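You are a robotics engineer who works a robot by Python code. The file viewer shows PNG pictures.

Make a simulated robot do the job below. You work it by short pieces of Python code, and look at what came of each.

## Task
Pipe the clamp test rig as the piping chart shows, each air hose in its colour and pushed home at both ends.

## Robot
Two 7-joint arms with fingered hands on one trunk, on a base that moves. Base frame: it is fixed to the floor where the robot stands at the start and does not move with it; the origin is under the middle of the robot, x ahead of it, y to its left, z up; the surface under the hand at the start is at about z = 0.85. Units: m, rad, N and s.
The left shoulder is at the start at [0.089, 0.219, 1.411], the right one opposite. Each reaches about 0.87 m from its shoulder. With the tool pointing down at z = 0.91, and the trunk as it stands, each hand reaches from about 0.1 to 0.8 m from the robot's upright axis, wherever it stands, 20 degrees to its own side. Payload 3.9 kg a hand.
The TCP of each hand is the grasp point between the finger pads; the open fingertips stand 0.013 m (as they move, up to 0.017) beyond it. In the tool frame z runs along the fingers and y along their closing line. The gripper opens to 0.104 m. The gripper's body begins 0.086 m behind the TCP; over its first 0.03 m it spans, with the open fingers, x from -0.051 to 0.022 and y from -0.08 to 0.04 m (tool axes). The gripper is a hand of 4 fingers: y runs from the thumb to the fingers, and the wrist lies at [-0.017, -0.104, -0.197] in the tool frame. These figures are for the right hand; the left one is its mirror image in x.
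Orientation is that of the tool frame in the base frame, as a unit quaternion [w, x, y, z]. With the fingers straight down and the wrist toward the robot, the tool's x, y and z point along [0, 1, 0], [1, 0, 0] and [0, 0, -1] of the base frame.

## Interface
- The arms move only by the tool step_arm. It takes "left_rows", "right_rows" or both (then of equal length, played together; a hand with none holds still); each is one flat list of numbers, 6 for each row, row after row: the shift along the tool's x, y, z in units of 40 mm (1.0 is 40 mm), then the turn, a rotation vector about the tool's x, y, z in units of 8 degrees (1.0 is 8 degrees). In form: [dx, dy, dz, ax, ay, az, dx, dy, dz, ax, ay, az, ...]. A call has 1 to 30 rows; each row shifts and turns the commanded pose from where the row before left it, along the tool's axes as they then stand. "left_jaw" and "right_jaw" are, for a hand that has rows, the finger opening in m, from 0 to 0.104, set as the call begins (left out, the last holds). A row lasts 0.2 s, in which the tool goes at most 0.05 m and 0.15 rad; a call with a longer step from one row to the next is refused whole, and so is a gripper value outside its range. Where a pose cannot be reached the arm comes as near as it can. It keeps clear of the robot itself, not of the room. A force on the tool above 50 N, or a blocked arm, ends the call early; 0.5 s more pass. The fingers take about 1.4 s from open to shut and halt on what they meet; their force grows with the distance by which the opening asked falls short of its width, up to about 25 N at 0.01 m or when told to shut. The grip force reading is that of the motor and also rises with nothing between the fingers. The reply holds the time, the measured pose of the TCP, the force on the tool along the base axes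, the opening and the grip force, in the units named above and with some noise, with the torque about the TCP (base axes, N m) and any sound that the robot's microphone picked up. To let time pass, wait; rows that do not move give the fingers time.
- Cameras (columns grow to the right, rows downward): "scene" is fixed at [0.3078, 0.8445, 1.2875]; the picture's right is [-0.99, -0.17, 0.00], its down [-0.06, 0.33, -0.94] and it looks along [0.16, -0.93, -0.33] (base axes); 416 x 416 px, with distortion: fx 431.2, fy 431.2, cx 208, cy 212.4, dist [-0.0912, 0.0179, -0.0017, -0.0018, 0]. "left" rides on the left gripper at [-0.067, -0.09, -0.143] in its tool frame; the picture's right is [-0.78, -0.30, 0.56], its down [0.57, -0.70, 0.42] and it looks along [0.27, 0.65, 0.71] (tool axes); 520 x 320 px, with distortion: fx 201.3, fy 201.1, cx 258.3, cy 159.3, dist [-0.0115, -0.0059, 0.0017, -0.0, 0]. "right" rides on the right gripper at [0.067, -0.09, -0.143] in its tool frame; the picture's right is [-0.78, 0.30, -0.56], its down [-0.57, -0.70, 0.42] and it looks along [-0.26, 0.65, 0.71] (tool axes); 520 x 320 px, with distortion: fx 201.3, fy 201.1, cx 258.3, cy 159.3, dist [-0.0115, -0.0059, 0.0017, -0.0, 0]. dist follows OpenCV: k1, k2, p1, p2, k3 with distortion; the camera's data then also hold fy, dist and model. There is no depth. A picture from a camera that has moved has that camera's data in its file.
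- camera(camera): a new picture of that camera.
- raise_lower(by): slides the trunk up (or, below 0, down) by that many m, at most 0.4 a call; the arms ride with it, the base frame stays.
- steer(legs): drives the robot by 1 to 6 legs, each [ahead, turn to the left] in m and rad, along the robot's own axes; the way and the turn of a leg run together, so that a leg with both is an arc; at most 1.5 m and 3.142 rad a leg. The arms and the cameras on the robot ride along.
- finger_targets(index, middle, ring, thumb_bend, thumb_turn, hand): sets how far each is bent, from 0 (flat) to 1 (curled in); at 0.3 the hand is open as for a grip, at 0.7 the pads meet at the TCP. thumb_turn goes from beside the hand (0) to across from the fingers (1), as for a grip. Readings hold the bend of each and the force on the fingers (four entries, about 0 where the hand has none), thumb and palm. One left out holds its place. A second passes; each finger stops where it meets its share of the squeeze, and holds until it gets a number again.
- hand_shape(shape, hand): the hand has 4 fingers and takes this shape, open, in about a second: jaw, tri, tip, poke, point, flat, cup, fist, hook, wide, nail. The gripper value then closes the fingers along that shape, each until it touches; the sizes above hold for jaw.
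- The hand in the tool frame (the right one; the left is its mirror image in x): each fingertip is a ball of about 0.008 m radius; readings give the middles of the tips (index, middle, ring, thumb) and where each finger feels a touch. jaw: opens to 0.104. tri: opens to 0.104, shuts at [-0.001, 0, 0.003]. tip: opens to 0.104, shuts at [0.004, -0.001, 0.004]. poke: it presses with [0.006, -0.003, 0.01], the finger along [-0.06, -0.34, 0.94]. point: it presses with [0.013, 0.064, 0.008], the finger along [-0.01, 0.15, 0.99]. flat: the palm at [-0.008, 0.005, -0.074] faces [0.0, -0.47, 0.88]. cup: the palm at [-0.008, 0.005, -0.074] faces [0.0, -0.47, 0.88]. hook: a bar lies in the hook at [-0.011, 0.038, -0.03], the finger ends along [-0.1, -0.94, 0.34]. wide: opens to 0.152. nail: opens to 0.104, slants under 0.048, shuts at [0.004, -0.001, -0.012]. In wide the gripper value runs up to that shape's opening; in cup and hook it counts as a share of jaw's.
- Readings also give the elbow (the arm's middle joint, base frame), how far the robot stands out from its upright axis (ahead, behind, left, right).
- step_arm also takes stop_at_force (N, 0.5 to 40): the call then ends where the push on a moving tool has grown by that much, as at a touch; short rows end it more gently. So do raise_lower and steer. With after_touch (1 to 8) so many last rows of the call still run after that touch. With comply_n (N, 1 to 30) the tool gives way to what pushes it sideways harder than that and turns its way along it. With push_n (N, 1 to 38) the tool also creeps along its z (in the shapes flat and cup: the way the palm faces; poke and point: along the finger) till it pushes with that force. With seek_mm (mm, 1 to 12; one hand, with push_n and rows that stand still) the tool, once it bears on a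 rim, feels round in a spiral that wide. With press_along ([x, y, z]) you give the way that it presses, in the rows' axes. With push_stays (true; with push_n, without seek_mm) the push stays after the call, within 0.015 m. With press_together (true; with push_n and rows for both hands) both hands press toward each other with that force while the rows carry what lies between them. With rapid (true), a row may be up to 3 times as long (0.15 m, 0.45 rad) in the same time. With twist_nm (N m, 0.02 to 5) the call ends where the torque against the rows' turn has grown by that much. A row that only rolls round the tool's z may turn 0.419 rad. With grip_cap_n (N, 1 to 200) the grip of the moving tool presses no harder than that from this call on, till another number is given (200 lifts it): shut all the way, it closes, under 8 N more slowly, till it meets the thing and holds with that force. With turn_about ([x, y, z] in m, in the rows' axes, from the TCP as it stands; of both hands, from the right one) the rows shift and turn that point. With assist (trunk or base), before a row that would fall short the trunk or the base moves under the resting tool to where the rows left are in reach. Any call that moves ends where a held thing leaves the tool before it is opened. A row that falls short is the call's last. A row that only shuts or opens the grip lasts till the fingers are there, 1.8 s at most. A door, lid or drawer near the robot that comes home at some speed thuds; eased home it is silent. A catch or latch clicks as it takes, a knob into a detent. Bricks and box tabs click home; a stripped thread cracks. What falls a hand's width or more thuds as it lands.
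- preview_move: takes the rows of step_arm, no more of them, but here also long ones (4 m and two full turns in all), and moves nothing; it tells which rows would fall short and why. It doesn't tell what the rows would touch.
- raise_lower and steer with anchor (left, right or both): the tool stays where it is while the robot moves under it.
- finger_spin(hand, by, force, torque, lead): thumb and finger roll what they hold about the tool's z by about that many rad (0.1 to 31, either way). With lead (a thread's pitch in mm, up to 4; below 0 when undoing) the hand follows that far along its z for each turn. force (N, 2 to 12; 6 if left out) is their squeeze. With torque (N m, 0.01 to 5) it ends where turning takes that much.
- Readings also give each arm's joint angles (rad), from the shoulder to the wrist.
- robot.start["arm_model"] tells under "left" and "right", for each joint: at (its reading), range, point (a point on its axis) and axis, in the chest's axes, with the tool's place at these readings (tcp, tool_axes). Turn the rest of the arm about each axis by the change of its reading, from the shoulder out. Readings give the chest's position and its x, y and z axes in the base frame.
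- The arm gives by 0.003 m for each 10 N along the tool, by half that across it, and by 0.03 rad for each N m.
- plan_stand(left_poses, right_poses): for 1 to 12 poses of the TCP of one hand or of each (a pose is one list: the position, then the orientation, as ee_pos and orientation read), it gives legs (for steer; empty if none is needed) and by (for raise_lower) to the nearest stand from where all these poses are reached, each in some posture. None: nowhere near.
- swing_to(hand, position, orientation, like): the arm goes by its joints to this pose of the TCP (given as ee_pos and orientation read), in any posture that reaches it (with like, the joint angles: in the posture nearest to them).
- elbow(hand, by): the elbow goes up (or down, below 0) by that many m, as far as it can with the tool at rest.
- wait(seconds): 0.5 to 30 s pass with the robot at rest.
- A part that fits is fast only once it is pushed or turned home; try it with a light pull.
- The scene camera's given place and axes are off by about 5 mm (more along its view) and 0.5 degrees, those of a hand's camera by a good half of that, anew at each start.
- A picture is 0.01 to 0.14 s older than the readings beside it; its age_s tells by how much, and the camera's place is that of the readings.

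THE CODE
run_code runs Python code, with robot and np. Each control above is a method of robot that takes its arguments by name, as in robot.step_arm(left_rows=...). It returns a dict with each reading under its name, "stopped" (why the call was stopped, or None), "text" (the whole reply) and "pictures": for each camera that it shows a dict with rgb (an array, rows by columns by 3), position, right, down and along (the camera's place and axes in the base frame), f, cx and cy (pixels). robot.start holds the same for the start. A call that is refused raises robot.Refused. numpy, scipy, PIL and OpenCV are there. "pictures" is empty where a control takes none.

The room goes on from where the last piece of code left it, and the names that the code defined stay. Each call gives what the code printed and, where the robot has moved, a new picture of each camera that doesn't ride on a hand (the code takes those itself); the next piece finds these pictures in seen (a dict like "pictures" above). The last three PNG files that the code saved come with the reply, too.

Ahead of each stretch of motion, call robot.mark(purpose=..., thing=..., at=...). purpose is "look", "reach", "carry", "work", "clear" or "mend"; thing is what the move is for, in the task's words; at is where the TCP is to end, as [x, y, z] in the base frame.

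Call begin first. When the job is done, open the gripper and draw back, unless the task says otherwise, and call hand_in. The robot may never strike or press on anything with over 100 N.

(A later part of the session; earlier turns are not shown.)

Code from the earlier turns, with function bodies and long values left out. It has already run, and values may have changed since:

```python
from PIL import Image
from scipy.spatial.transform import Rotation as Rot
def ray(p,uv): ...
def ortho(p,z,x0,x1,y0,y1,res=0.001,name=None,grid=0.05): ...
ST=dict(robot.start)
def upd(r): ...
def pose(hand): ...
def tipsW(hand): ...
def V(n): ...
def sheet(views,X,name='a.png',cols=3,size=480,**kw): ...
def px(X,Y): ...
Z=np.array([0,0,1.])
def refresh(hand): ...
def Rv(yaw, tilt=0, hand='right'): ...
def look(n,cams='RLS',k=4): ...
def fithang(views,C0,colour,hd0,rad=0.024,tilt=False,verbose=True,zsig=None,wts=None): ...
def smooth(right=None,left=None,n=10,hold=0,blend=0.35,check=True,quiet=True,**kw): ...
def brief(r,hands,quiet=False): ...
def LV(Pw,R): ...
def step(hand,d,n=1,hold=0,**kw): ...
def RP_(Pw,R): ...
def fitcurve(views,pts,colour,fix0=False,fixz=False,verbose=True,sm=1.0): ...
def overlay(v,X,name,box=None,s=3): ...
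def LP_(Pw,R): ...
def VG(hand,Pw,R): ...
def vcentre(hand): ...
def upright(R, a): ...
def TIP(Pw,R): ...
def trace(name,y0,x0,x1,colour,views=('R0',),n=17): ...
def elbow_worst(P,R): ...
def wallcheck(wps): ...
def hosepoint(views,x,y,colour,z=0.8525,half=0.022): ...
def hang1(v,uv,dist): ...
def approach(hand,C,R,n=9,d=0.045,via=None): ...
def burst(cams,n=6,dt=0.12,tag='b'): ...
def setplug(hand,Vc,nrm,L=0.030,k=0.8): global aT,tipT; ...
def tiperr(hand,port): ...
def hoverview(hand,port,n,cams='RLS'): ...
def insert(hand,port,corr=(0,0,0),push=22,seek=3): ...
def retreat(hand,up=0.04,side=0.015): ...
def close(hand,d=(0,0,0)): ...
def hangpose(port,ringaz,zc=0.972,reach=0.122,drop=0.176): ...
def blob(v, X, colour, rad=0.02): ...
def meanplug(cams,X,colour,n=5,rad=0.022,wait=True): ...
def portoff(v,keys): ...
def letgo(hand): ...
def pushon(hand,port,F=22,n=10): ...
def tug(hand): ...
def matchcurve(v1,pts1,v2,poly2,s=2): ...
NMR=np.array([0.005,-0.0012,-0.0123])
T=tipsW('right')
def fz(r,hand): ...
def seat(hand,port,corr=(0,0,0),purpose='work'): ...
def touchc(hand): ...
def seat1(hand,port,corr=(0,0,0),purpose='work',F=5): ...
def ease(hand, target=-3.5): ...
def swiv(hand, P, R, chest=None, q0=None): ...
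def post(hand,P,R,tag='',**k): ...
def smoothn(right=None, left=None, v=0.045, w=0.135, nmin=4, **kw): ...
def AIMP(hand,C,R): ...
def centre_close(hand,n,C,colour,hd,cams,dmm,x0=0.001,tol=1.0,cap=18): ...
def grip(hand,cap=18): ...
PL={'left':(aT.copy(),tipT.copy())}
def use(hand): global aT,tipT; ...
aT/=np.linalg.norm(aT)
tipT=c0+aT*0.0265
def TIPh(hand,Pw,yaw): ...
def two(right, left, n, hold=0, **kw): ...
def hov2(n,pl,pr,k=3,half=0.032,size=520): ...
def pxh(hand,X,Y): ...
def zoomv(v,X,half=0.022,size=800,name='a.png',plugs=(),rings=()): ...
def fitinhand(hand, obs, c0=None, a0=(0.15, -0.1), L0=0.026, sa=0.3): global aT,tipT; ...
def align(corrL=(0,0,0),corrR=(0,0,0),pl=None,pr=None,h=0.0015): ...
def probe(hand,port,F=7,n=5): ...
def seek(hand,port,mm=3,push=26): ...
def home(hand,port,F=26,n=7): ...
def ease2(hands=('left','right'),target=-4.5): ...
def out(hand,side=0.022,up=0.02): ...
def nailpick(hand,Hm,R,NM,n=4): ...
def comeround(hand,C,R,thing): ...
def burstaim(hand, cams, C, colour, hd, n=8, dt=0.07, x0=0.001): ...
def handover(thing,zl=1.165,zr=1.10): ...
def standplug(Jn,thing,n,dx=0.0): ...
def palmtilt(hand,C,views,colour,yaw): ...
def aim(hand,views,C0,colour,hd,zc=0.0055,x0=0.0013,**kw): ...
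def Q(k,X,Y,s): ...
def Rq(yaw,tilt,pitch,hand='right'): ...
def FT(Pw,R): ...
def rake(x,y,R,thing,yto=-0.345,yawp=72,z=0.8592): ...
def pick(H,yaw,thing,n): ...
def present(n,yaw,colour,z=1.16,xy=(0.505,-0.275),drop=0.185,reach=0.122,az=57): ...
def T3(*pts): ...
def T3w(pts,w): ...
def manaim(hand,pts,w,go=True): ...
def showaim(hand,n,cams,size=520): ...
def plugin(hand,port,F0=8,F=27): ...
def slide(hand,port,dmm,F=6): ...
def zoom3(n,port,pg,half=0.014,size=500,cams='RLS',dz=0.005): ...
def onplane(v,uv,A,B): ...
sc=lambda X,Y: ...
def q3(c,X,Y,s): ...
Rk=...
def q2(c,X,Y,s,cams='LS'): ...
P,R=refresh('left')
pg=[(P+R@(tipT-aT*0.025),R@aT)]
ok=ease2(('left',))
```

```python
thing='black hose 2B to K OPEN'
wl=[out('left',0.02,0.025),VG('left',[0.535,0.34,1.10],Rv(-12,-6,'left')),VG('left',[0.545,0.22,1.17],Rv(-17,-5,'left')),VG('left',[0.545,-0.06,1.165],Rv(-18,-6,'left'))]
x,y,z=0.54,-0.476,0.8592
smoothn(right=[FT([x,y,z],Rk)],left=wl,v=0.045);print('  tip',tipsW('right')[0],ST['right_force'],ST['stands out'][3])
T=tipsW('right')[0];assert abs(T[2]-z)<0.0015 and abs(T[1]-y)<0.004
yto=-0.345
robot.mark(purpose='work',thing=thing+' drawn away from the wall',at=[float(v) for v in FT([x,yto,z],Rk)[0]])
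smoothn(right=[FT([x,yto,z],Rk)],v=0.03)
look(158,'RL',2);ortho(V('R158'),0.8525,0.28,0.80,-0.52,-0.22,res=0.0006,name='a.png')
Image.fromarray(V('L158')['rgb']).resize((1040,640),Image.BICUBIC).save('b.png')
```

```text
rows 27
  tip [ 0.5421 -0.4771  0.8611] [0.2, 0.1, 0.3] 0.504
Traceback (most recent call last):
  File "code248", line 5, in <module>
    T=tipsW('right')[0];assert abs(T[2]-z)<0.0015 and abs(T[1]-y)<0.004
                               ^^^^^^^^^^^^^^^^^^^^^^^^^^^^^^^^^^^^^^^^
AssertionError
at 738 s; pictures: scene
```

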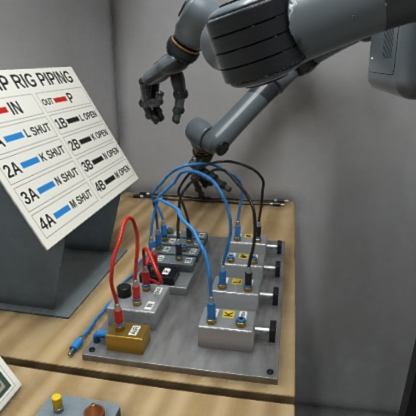

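```python
yto=-0.345
robot.mark(purpose='work',thing=thing+' drawn away from the wall',at=[float(v) for v in FT([x,yto,z],Rk)[0]])
smoothn(right=[FT([x,y+0.004,z-0.0003],Rk),FT([x,yto,z],Rk)],v=0.03,blend=0.1);print(tipsW('right')[0])
look(158,'RL',2);ortho(V('R158'),0.8525,0.28,0.80,-0.52,-0.22,res=0.0006,name='a.png')
Image.fromarray(V('L158')['rgb']).resize((1040,640),Image.BICUBIC).save('b.png')
```

```text
rows 9
[ 0.5395 -0.3422  0.86  ]
at 740 s; pictures: scene, a.png, b.png
```

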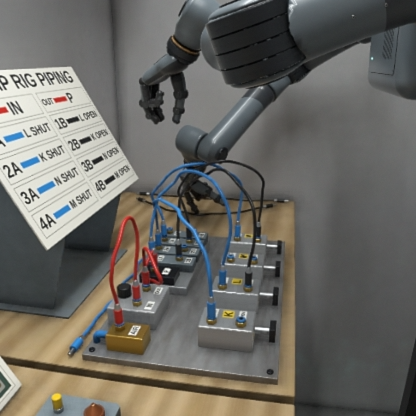

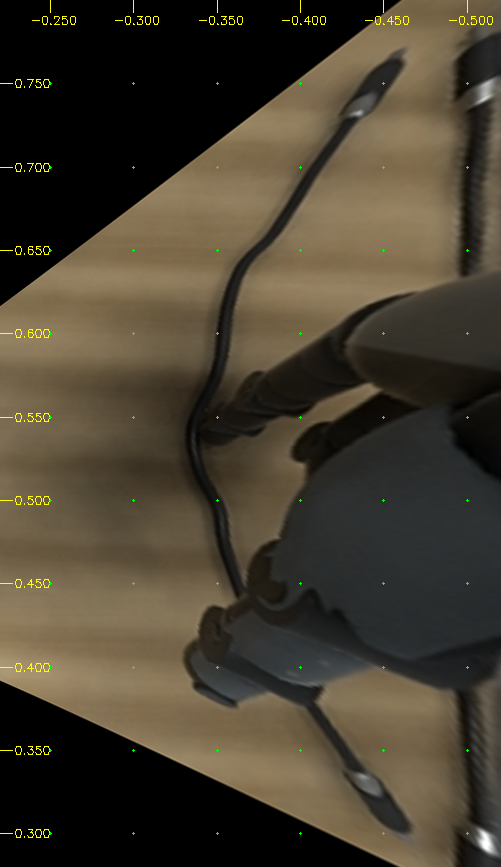

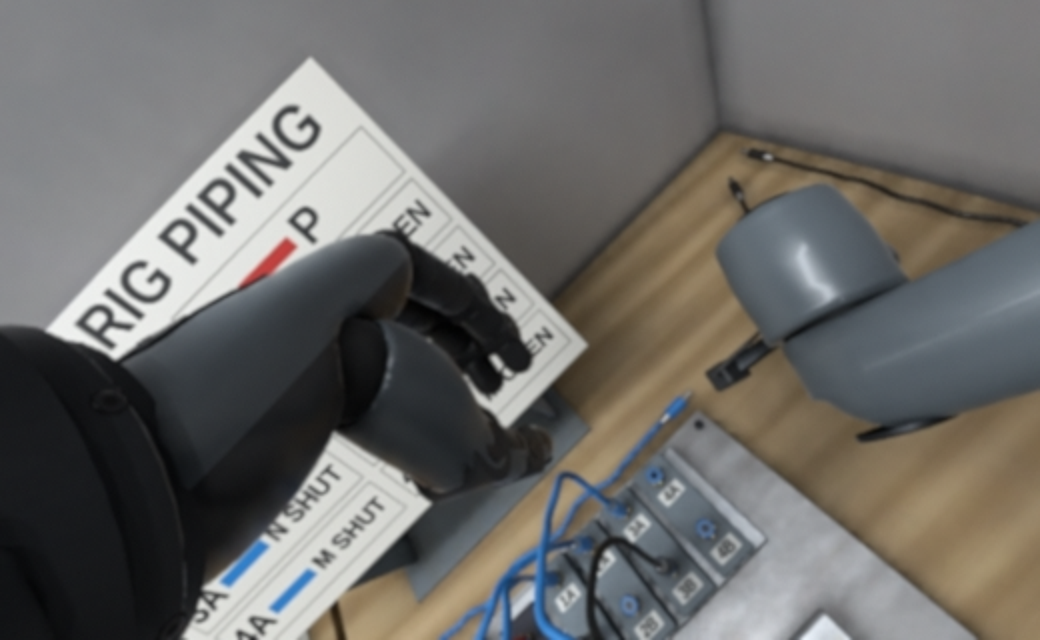

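```python
Rp=Rv(74);hov=(np.array([0.54,-0.338,0.8585+0.04])-Rp@NMR,Rp)
w=[FT([0.555,-0.348,0.885],Rk),hov];assert wallcheck(w)>-0.465
robot.mark(purpose='reach',thing=thing,at=[float(v) for v in hov[0]])
smoothn(right=w,v=0.035,w=0.145,hold=1);look(159,'RL',2);print(ST['stands out'])
H,ang=hosepoint(['R159'],0.536,-0.338,'black',half=0.012);print(H,ang)
ortho(V('R159'),0.8525,0.35,0.73,-0.48,-0.22,res=0.0005,name='a.png')
```

```text
worst elbow y -0.456 wrist y -0.443 reach 0.51 0.6
  rows 28
[0.609, 0.235, 0.393, 0.498]
[ 0.5359 -0.3358  0.8525] 1.107617217482235
at 747 s; pictures: scene, a.png
```

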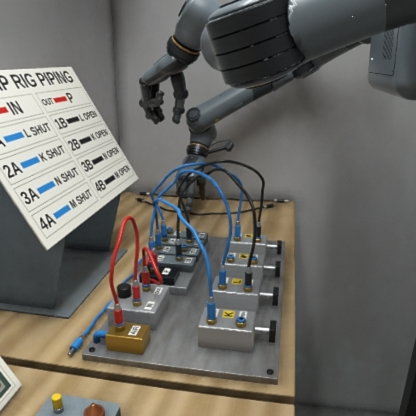

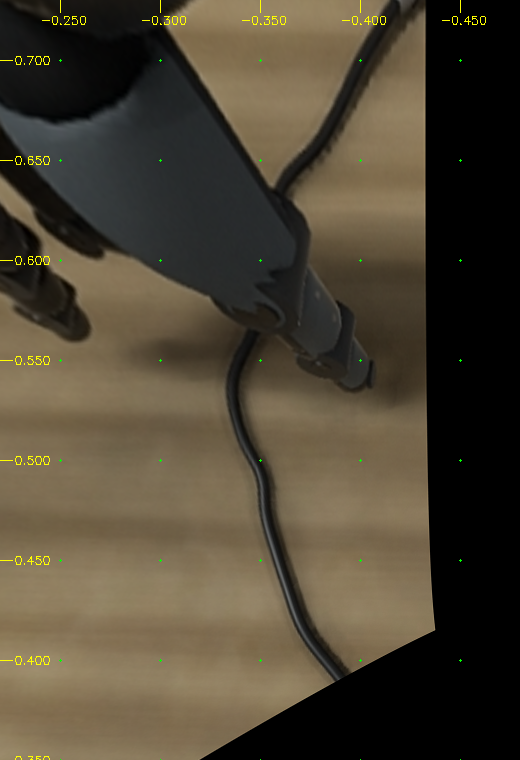

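```python
pick(H,74,thing,160)
```

```text
750.8 right [0.5415, -0.3358, 0.8462] F [0.0, -0.8, 1.0] open 0.0148 grip 0.0 ff [0.1, 0.0, 0.1, 0.0, 1.0, 0.1]
  tips [[0.5375, -0.318, 0.8582], [0.5351, -0.3492, 0.8597]] off [0.3 2.2 0.5]
  752.3 right [0.5421, -0.3344, 0.8459] F [0.2, -0.2, 2.6] open 0.0001 grip 5.2 ff [1.2, 0.0, 0.1, 0.1, 2.0, 0.1]
  tip gap [0.0075 0.0173 0.0012]
  753.6 right [0.5402, -0.3306, 0.875] F [0.7, -0.8, 0.1] open 0.0001 grip 4.7 ff [0.1, 0.0, 0.1, 0.1, 0.0, 0.0]
at 754 s; pictures: scene, a.png
```

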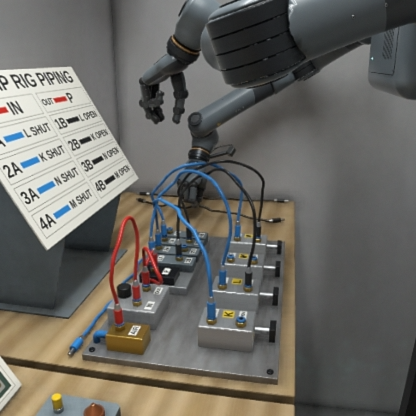

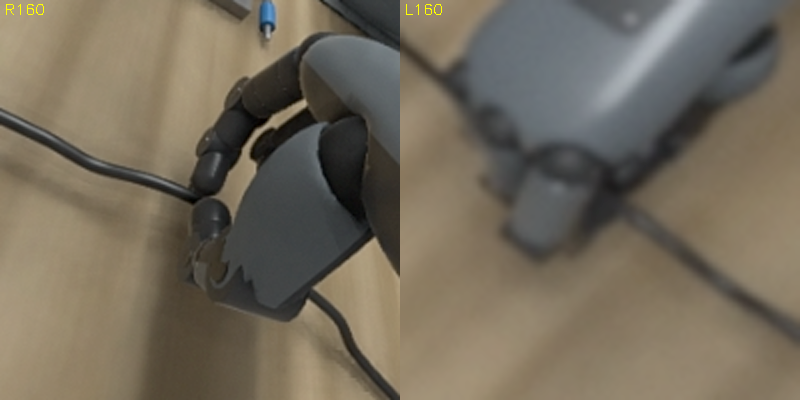

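```python
Ce=present(161,130,'black')
```

```text
worst elbow y -0.451 wrist y -0.435 reach 0.529 0.598
  rows 23
  ELBOW near wall 0.521
[ 0.5734 -0.1743  0.9746]
at 761 s; pictures: scene, a.png
```

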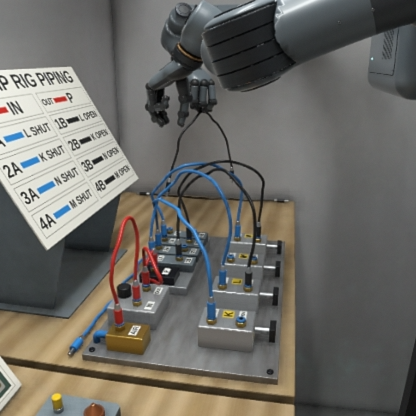

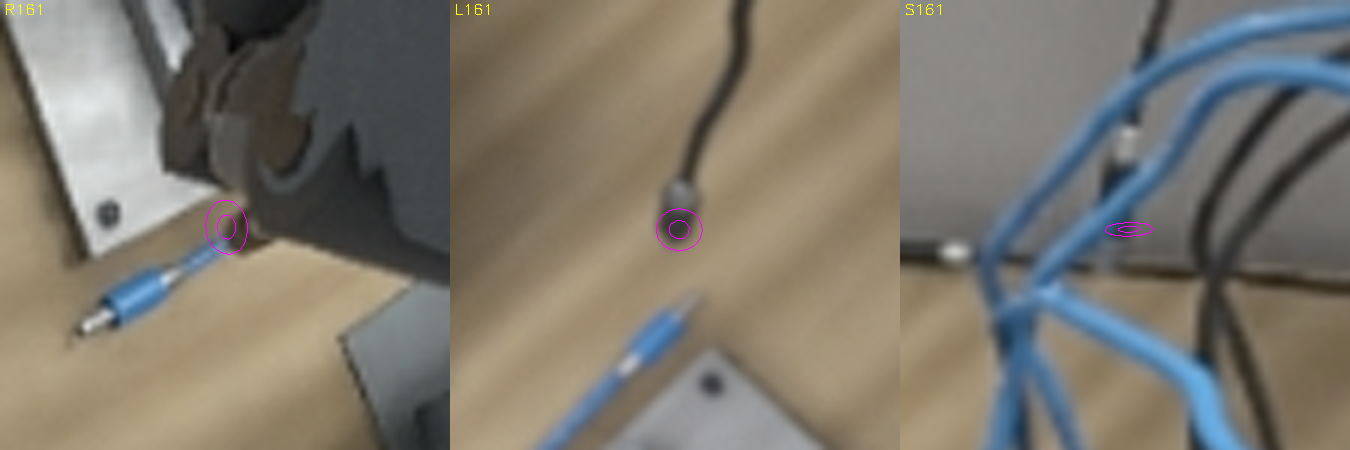

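```python
upd(robot.wait(seconds=0.5));look(162,'LS',1);upd(robot.wait(seconds=0.5));look(163,'LS',1)
X=Ce+Z*0.008;sheet(['L161','L162','L163','S161','S162','S163'],X,size=450,half=0.04,gain=1.5)
```

```text
at 765 s; pictures: scene, a.png
```

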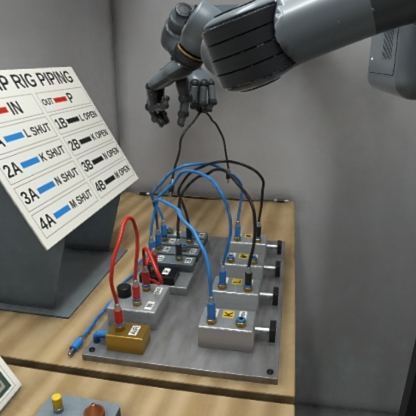

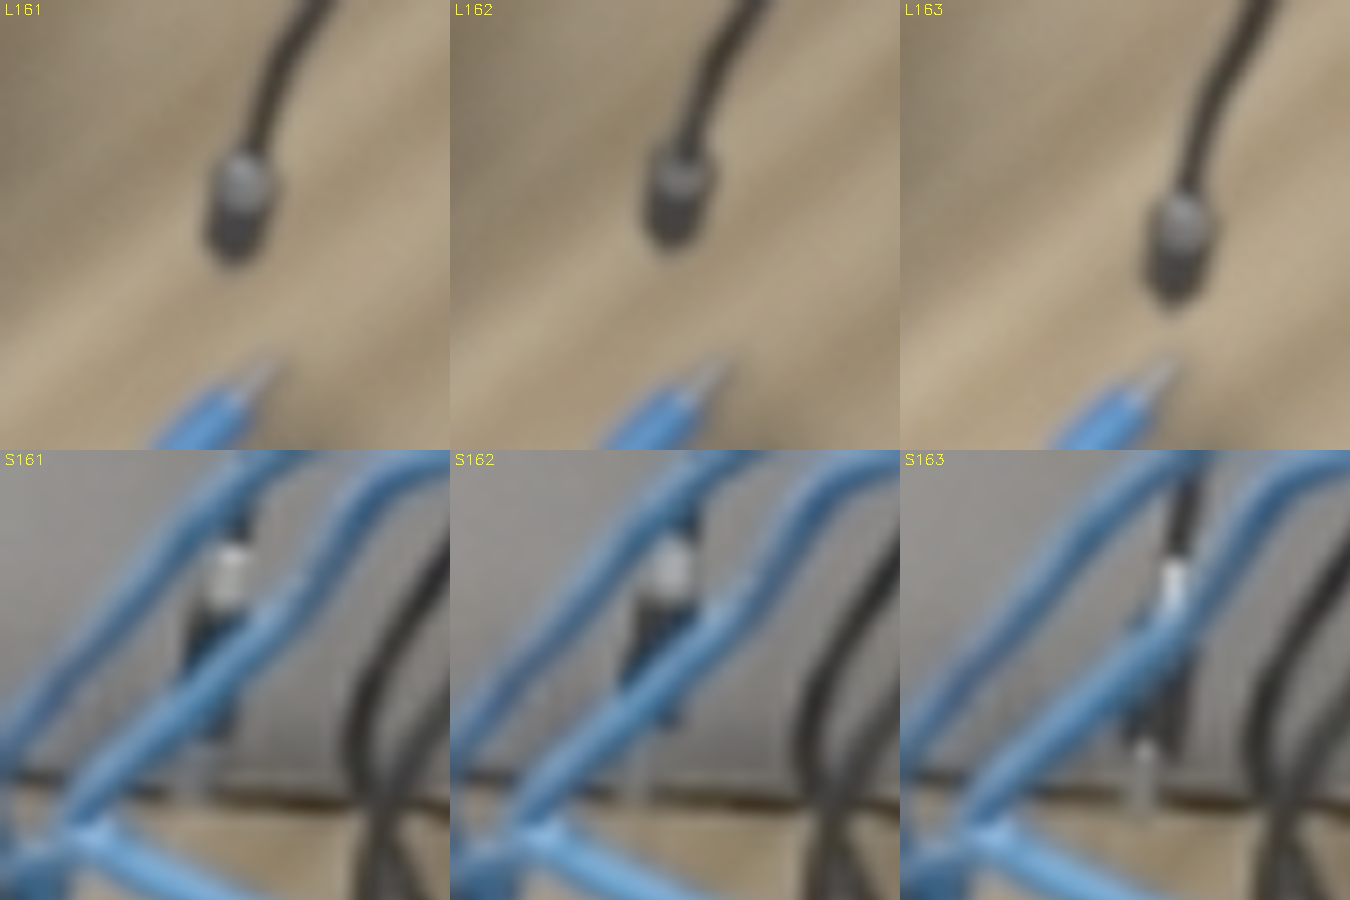

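```python
Ja=T3((686,160),(678,542));Ca=T3((675,207),(657,668));Jb=T3((1187,200),(1176,560));Cb=T3((1177,255),(1157,690))
C=(Ca+Cb)/2;J=(Ja+Jb)/2;a=(C-J)/np.linalg.norm(C-J);print(C,a,np.linalg.norm(C-J))
sheet(['L162','L163','S162','S163'],C,plugs=[(Ca,a),(Cb,a)],size=450,half=0.04,gain=1.5,cols=4,name='b.png')
RL=Rv(-20,-7,'left');print('axis in tool',RL.T@a)
```

```text
[ 0.5732 -0.1803  1.0067] [array([-0.9, -0.6]), array([0.6, 0.2])]
[ 0.5774 -0.1761  0.9844] [array([-0.5, -0.3]), array([0.4, 0.1])]
[ 0.5638 -0.1808  1.0035] [array([-1.4, -0.9]), array([0.9, 0.3])]
[ 0.5669 -0.1757  0.9805] [array([-1.1, -0.8]), array([0.8, 0.3])]
[ 0.5722 -0.1759  0.9824] [ 0.1569  0.1989 -0.9674] 0.02344360221658367
axis in tool [0.3566 0.0794 0.9309]
at 765 s; pictures: b.png
```

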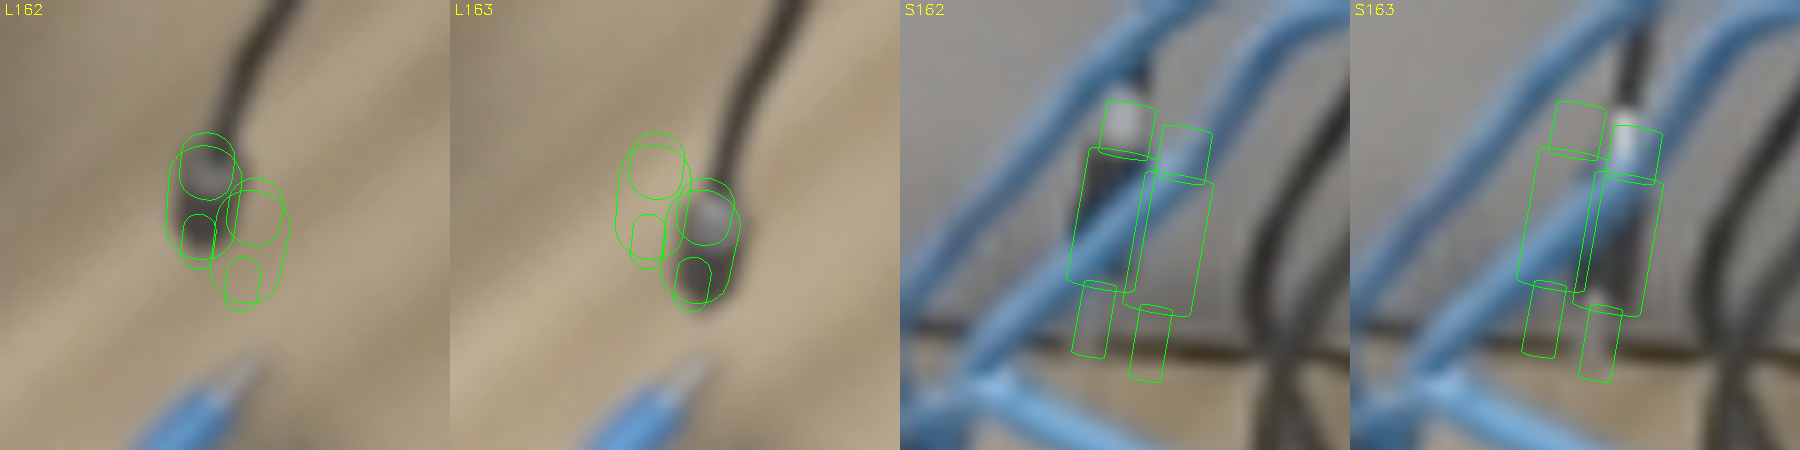

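```python
def leanR(R,a,f=1.0):
    ax=np.cross(-Z,a);return Rot.from_rotvec(ax/np.linalg.norm(ax)*np.arcsin(np.linalg.norm(ax))*f).as_matrix()@R
def showaim2(hand,n,cams,a,size=520,k=2):
    look(n,cams,k);P,R=refresh(hand);m=1 if hand=='left' else -1;u=R.T@a;Ct=P+R@np.array([m*0.001+u[0]*0.002,0.0005,0.0055])
    sheet([c+str(n) for c in cams],Ct,plugs=[(Ct,a)],size=size,half=0.03,gain=1.8)
def manaim2(hand,pts,w,a):
    C=T3w(pts,w);P,R=refresh(hand);m=1 if hand=='left' else -1;c=R.T@(C-P);u=R.T@a
    d=c-np.array([m*0.001+u[0]*0.002,0.0005,0.0055]);print('in hand',(c*1000).round(1),'shift (tool)',(d*1000).round(1));return C,R@d
aw=a.copy();RL2=leanR(RL,aw,0.85);print(RL2.T@aw)
comeround('left',C+[0,0,0.001],RL2,'first plug of the '+thing);upd(robot.wait(seconds=1.0))
showaim2('left',164,'LS',aw)
```

```text
[0.158  0.012  0.9874]
  rows 12
  ELBOW near wall 0.522
  err left [ 2.7  1.6 -0.6] [0.2 0.1 0.1]
at 770 s; pictures: scene, a.png
```

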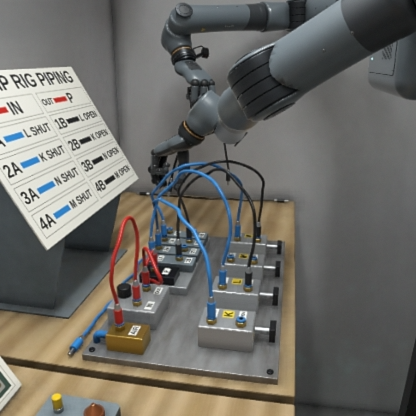

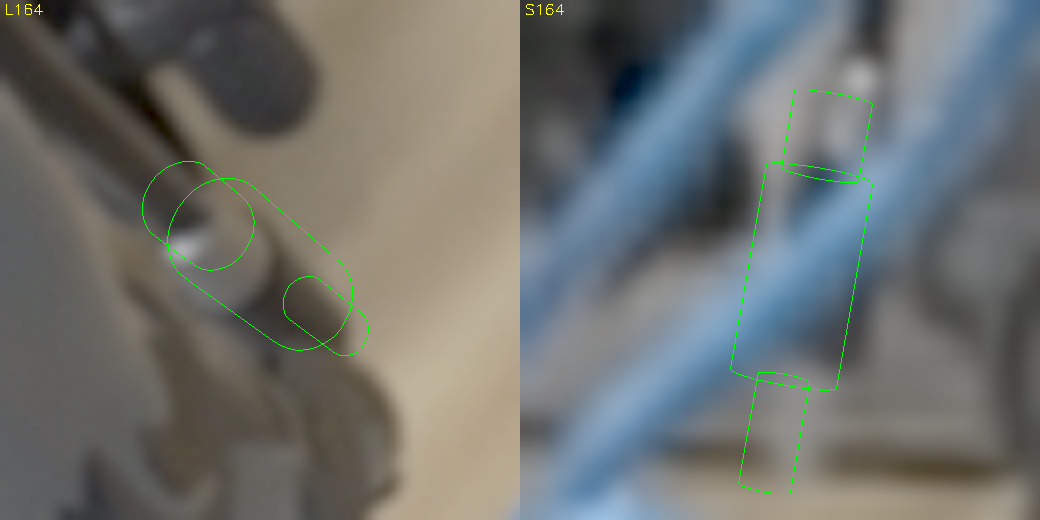

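```python
P,R=refresh('left');u=R.T@aw;Ct=P+R@np.array([0.001+u[0]*0.002,0.0005,0.0055])
upd(robot.wait(seconds=0.5));look(165,'LS',1);upd(robot.wait(seconds=0.7));look(166,'LS',1)
sheet(['L164','L165','L166','S164','S165','S166'],Ct,plugs=[(Ct,aw)],size=480,half=0.03,gain=1.8)
```

```text
at 775 s; pictures: scene, a.png
```

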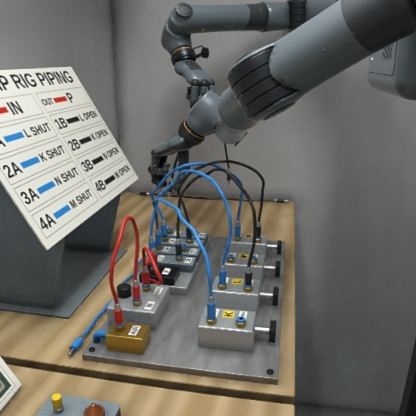

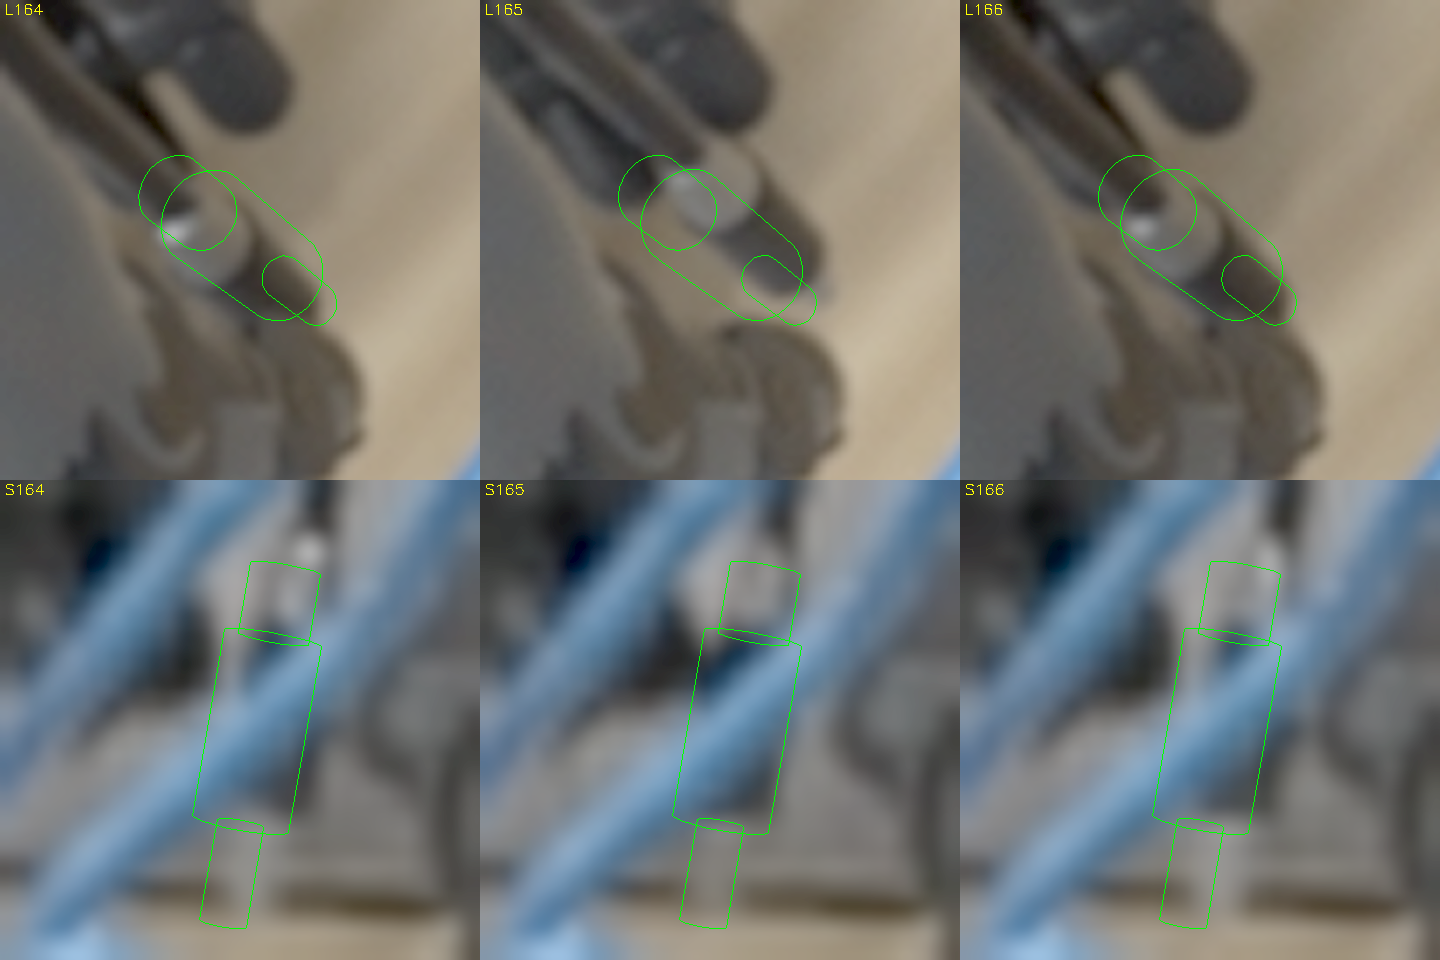

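```python
ds=[manaim2('left',p,[1,0.5],aw)[1] for p in([(240,272),(279,712)],[(750,222),(740,718)],[(1206,266),(1238,713)])]
d=(ds[1]+(ds[0]+ds[2])/2)/2;print(d,R.T@d*1000)
```

```text
in hand [ 1.9 -3.6  2.5] shift (tool) [ 0.6 -4.1 -3. ]
in hand [-3.1  2.2  5.5] shift (tool) [-4.4  1.7  0. ]
in hand [ 1.1 -3.   3. ] shift (tool) [-0.3 -3.5 -2.5]
[-0.0018 -0.0017  0.0011] [-2.1353 -1.0598 -1.362 ]
at 775 s; pictures: none, as the robot has not moved
```

```python
step('left',d,n=1,hold=1);upd(robot.wait(seconds=3.0))
P,R=refresh('left');u=R.T@aw;Ct=P+R@np.array([0.001+u[0]*0.002,0.0005,0.0055])
look(167,'LS',1);upd(robot.wait(seconds=0.5));look(168,'LS',1)
sheet(['L167','L168','S167','S168'],Ct,plugs=[(Ct,aw)],size=450,half=0.03,gain=1.8,cols=4)
```

```text
ELBOW near wall 0.522
  775.9 left [0.5715, -0.1768, 0.9895] F [0.2, -0.5, -0.3] open 0.026 grip 0.1 ff [0.0, 0.0, 0.1, 0.0, 0.0, 0.0]
at 779 s; pictures: scene, a.png
```

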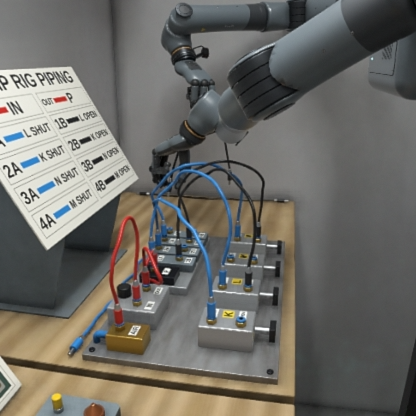

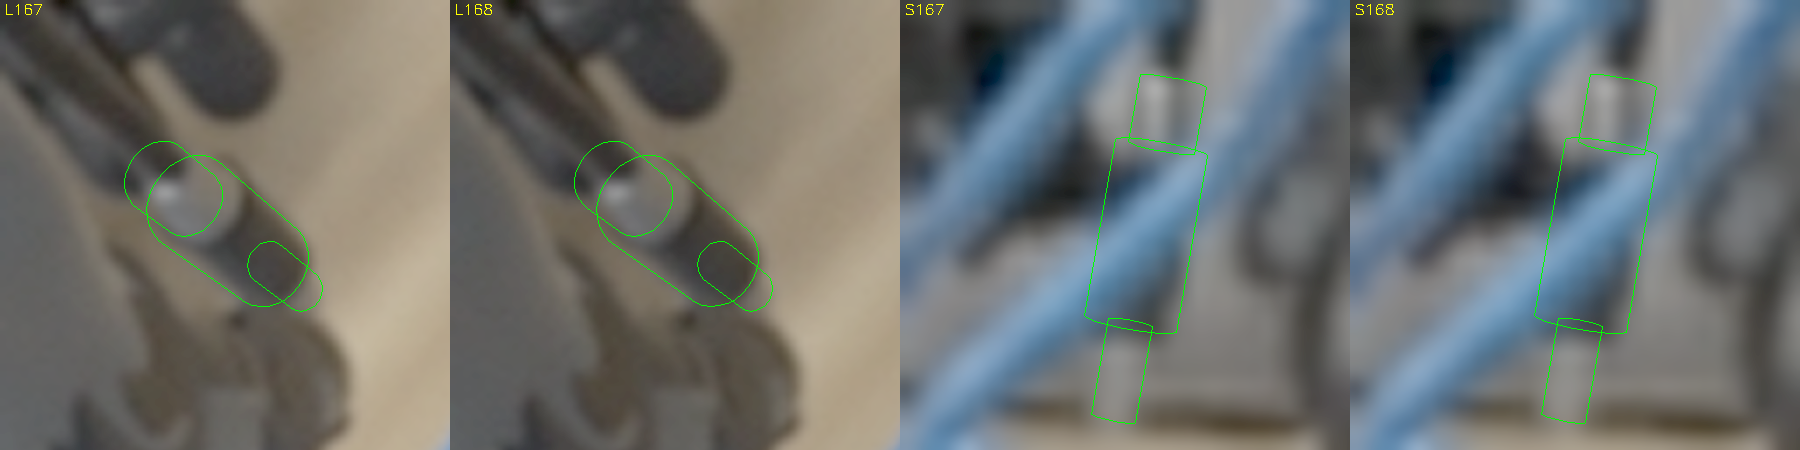

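```python
grip('left');print(touchc('left'));showaim2('left',169,'LS',aw,size=450)
```

```text
ELBOW near wall 0.522
  781.2 left [0.5715, -0.1768, 0.9895] F [0.3, 0.9, 0.2] open 0.0039 grip 13.0 ff [11.4, 6.3, 0.0, 0.0, 12.2, 0.0]
  tips [[-0.0079, 0.0142, 0.0044], [0.0105, 0.0011, 0.0016], [0.0013, -0.0075, 0.0023]] touch [[-0.005, 0.0099, 0.0034], [0.0061, 0.001, 0.001], None, [0.0009, -0.0016, 0.0018]]
[0.0002 0.0048 0.0021]
at 781 s; pictures: scene, a.png
```

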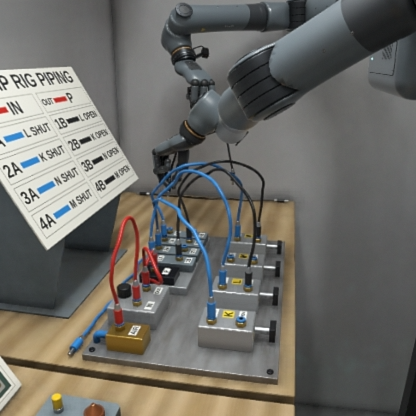

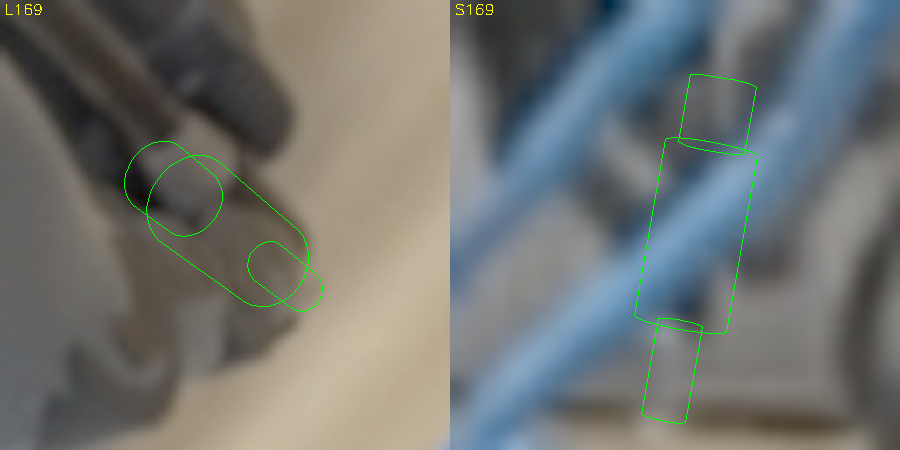

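```python
robot.mark(purpose='mend',thing='lopsided grip on the first plug of the '+thing,at=[float(v) for v in pose('left')[0]])
P,R=refresh('left')
r=upd(robot.step_arm(left_rows=[0]*6+[-0.0014/0.04,0.0005/0.04,0.0003/0.04,0,0,0]+[0]*6,left_jaw=0.018));brief(r,('left',));print(ST['left_fingertips'])
upd(robot.wait(seconds=2.0))
P,R=refresh('left');u=R.T@aw;Ct=P+R@np.array([0.002+u[0]*0.002,0.0005,0.0055])
look(170,'LS',1);upd(robot.wait(seconds=0.5));look(171,'LS',1)
sheet(['L170','L171','S170','S171'],Ct,plugs=[(Ct,aw)],size=450,half=0.03,gain=1.8,cols=4)
```

```text
ELBOW near wall 0.522
  783.1 left [0.5716, -0.1774, 0.9879] F [-0.1, -0.2, -0.2] open 0.0173 grip 0.1 ff [0.0, 0.0, 0.0, 0.1, 0.0, 0.0]
[[-0.0077, 0.016, 0.0047], [0.0108, 0.0163, 0.0027], [0.0298, -0.0077, -0.0535], [-0.0004, -0.0179, 0.0027]]
at 786 s; pictures: scene, a.png
```

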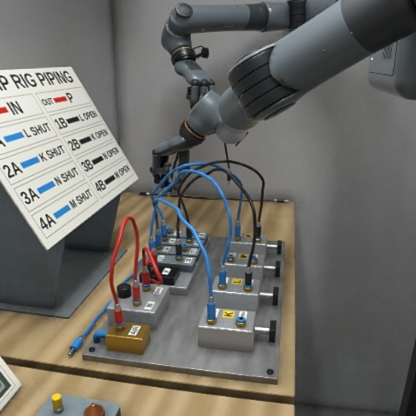

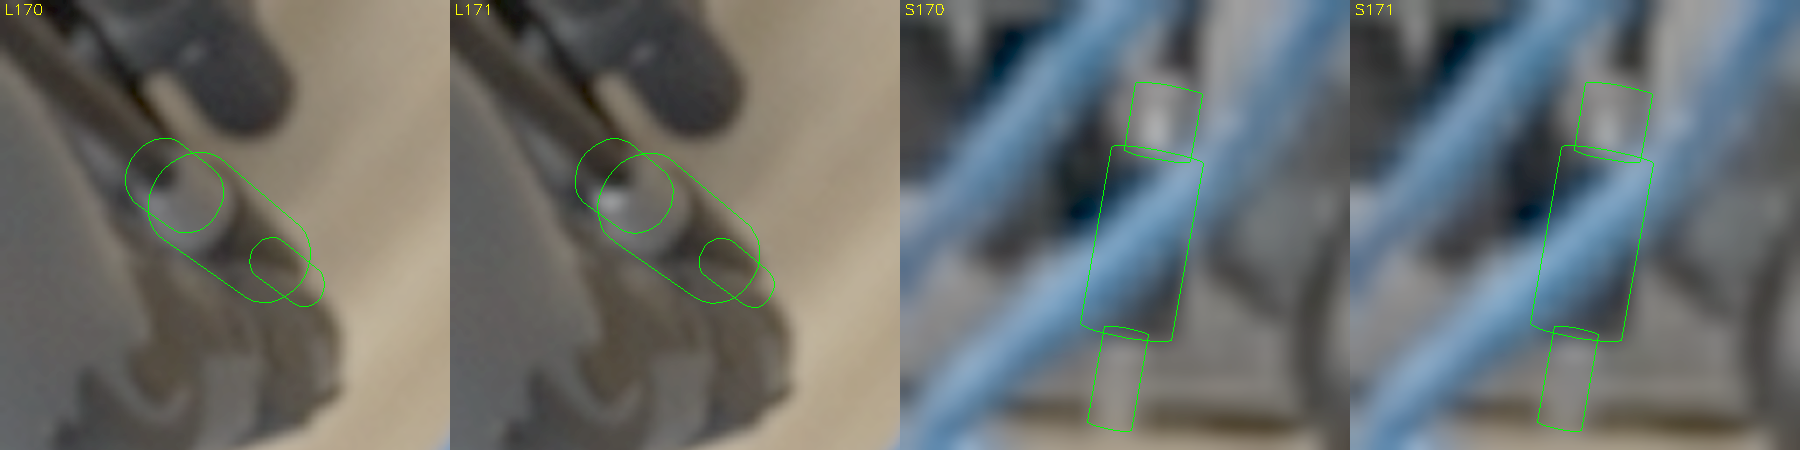

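```python
C,d=manaim2('left',[(225,236),(1141,245)],[1,0.5],aw);c=R.T@(C-P)
if c[0]>0.0029: step('left',R@np.array([c[0]-0.0021,0,0]),n=1,hold=3)
grip('left');print(touchc('left'));showaim2('left',172,'LS',aw,size=450)
```

```text
in hand [3.4 0.1 5.3] shift (tool) [ 2.1 -0.4 -0.2]
  ELBOW near wall 0.522
  788.2 left [0.5726, -0.1773, 0.9881] F [-1.0, 0.8, -0.1] open 0.0169 grip 0.0 ff [0.1, 0.0, 0.0, 0.0, 0.1, 0.1]
  ELBOW near wall 0.522
  789.9 left [0.5726, -0.1773, 0.9881] F [0.3, 0.0, -0.2] open 0.0034 grip 18.2 ff [9.2, 10.1, 0.0, 0.0, 17.4, 0.0]
  tips [[-0.0081, 0.0117, 0.004], [0.0111, 0.0097, 0.0043], [0.0003, -0.0097, 0.0023]] touch [[-0.0039, 0.0077, 0.0024], [0.0068, 0.007, 0.0075], None, [0.0015, -0.0029, 0.0024]]
[0.0012 0.0037 0.0041]
at 790 s; pictures: scene, a.png
```

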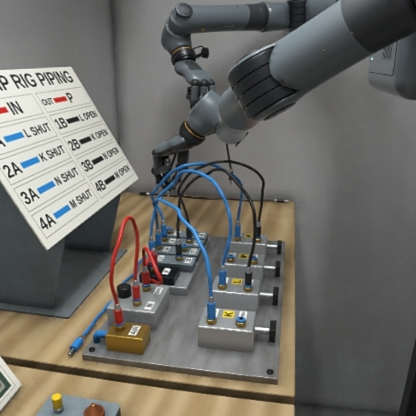

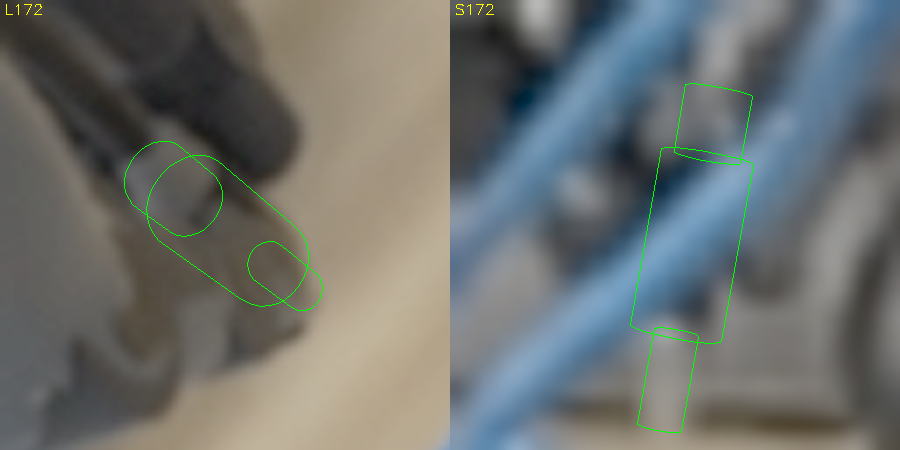

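```python
c0=touchc('left');a=np.array([0.15,-0.08,1]);a/=np.linalg.norm(a);PL['left']=(a,c0+a*0.027)
handover(thing,zl=1.168,zr=1.10)
look(173,'RLS',1);Ce=np.array([0.52,-0.25,0.885]);sheet(['R173','L173','S173'],Ce,size=520,half=0.10,gain=1.3,rings=[Ce])
```

```text
worst elbow y -0.451 wrist y -0.341 reach 0.507 0.529
  rows 11
  ELBOW near wall 0.524
  793.4 right [0.5111, -0.2141, 1.0922] F [0.8, -1.6, 0.5] open 0.0001 grip 4.9 ff [0.1, 0.0, 0.1, 0.0, 0.0, 0.0]
  793.4 left [0.5248, -0.0887, 1.1705] F [-0.2, 0.9, -0.6] open 0.0032 grip 18.0 ff [10.3, 11.6, 0.0, 0.0, 16.6, 0.1]
  worst elbow y -0.453 wrist y -0.418 reach 0.508 0.562
  rows 9
  ELBOW near wall 0.521
  ELBOW near wall 0.521
  798.1 left [0.525, -0.0888, 1.1704] F [0.3, 0.2, -0.2] open 0.0032 grip 18.3 ff [10.4, 11.6, 0.0, 0.1, 16.5, 0.0]
at 798 s; pictures: scene, a.png
```

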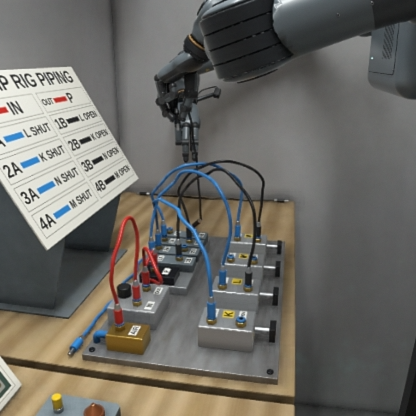

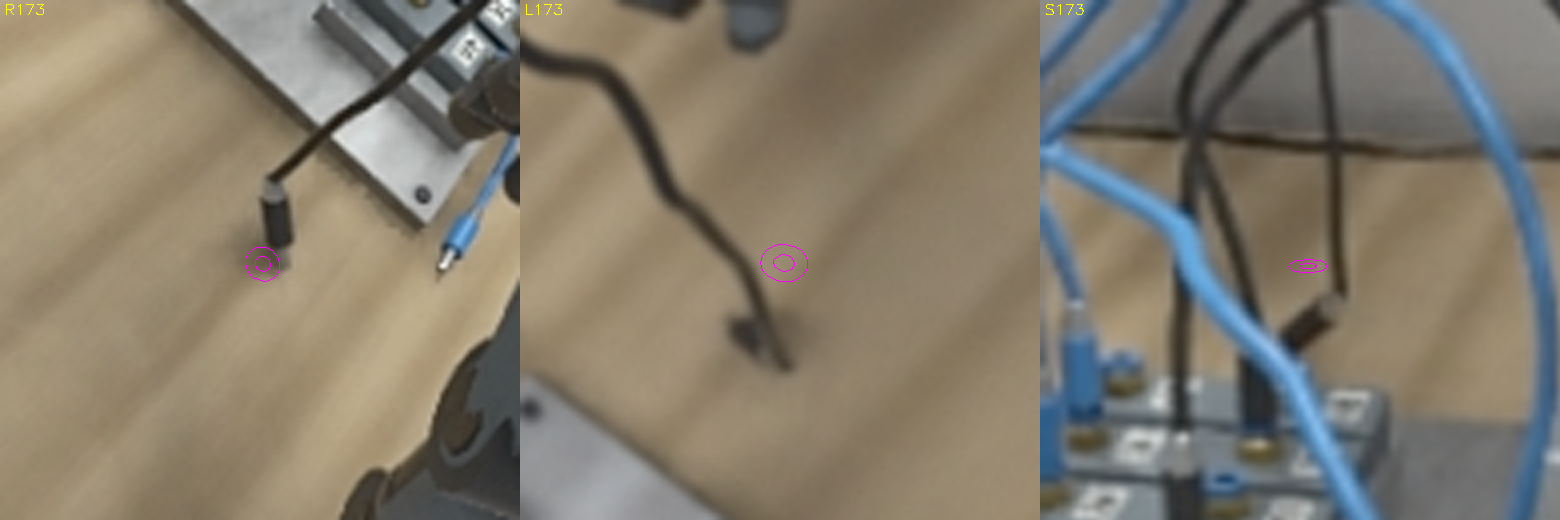

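```python
Jn=T3((272,180),(786,368),(1340,298));Tp=bp=None
v,uv=px(283,266);p=V(v);d=ray(p,uv);Tp=p['position']+d*(0.852-p['position'][2])/d[2];print(Tp,np.linalg.norm(Tp-Jn))
```

```text
[ 0.4994 -0.2157  0.8851] [array([-0.1, -0.2]), array([-1. , -0.6]), array([0.5, 0.1])]
[ 0.5311 -0.2258  0.852 ] 0.046895232387971796
at 798 s; pictures: none, as the robot has not moved
```

```python
Ce,RR=standplug(Jn+[0,-0.005,-0.004],'second plug of the '+thing,174,dx=0.03)
upd(robot.wait(seconds=0.5));look(175,'RLS',1)
sheet(['R174','R175','L175','S175'],Ce,plugs=[(Ce,-Z)],size=450,half=0.04,gain=1.4,cols=4)
```

```text
worst elbow y -0.458 wrist y -0.43 reach 0.541 0.562
  rows 20
  ELBOW near wall 0.52
at 807 s; pictures: scene, a.png
```

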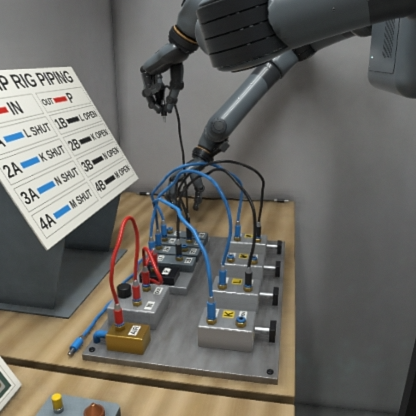

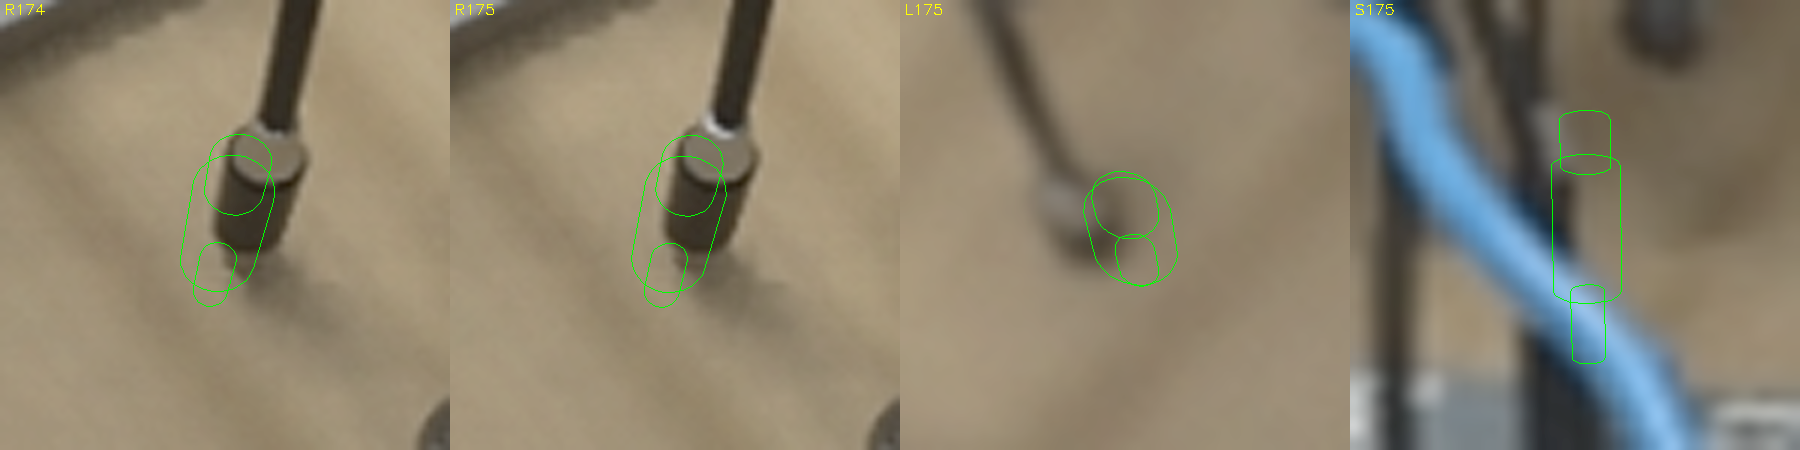

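```python
J=T3((727,124),(1062,182),(1546,108));C=T3w([(708,190),(1083,218),(1545,205)],[1,0.5,0.3]);print(C,(C-J))
sheet(['R175','L175','S175'],C,plugs=[(C,-Z)],size=450,half=0.04,gain=1.4)
t=palmtilt('right',C,['R175','L175','S175'],'black',25)
```

```text
[ 0.5368 -0.2184  0.9   ] [array([-0.6, -0.8]), array([ 0.7, -0.3]), array([-0.3,  0.2])]
[ 0.5361 -0.219   0.8805] [-0.0007 -0.0006 -0.0195]
[[ 0.5361 -0.219   0.9015]
 [ 0.5503 -0.206   0.9398]
 [ 0.5419 -0.2156  0.9806]
 [ 0.5339 -0.22    1.0313]] length 0.14
  hose offset at the palm 2.0 tilt -15.2
at 807 s; pictures: a.png
```

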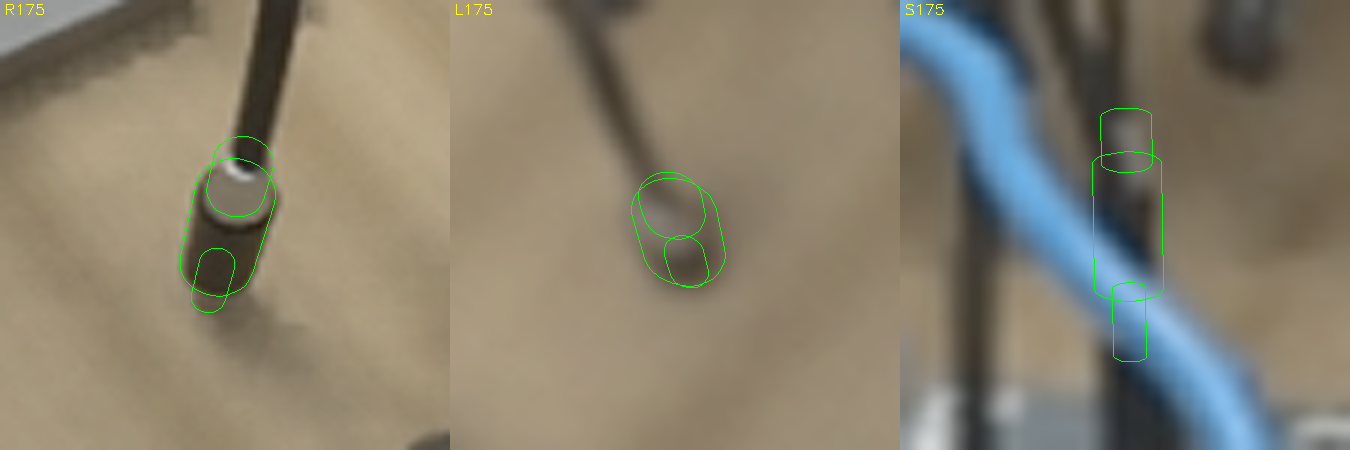

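```python
RR=Rv(25,-15);C=np.array([0.5363,-0.2188,0.8785])
w=[AIMP('right',C-RR[:,0]*0.024+Z*0.004,RR),AIMP('right',C+RR[:,0]*0.0005,RR)];wallcheck(w)
robot.mark(purpose='reach',thing='second plug of the '+thing,at=[float(x) for x in w[-1][0]]);smoothn(right=w,v=0.025,hold=2)
upd(robot.wait(seconds=0.5));showaim('right',176,'RLS',size=500)
```

```text
worst elbow y -0.448 wrist y -0.372 reach 0.528 0.544
  rows 4
at 809 s; pictures: scene, a.png
```

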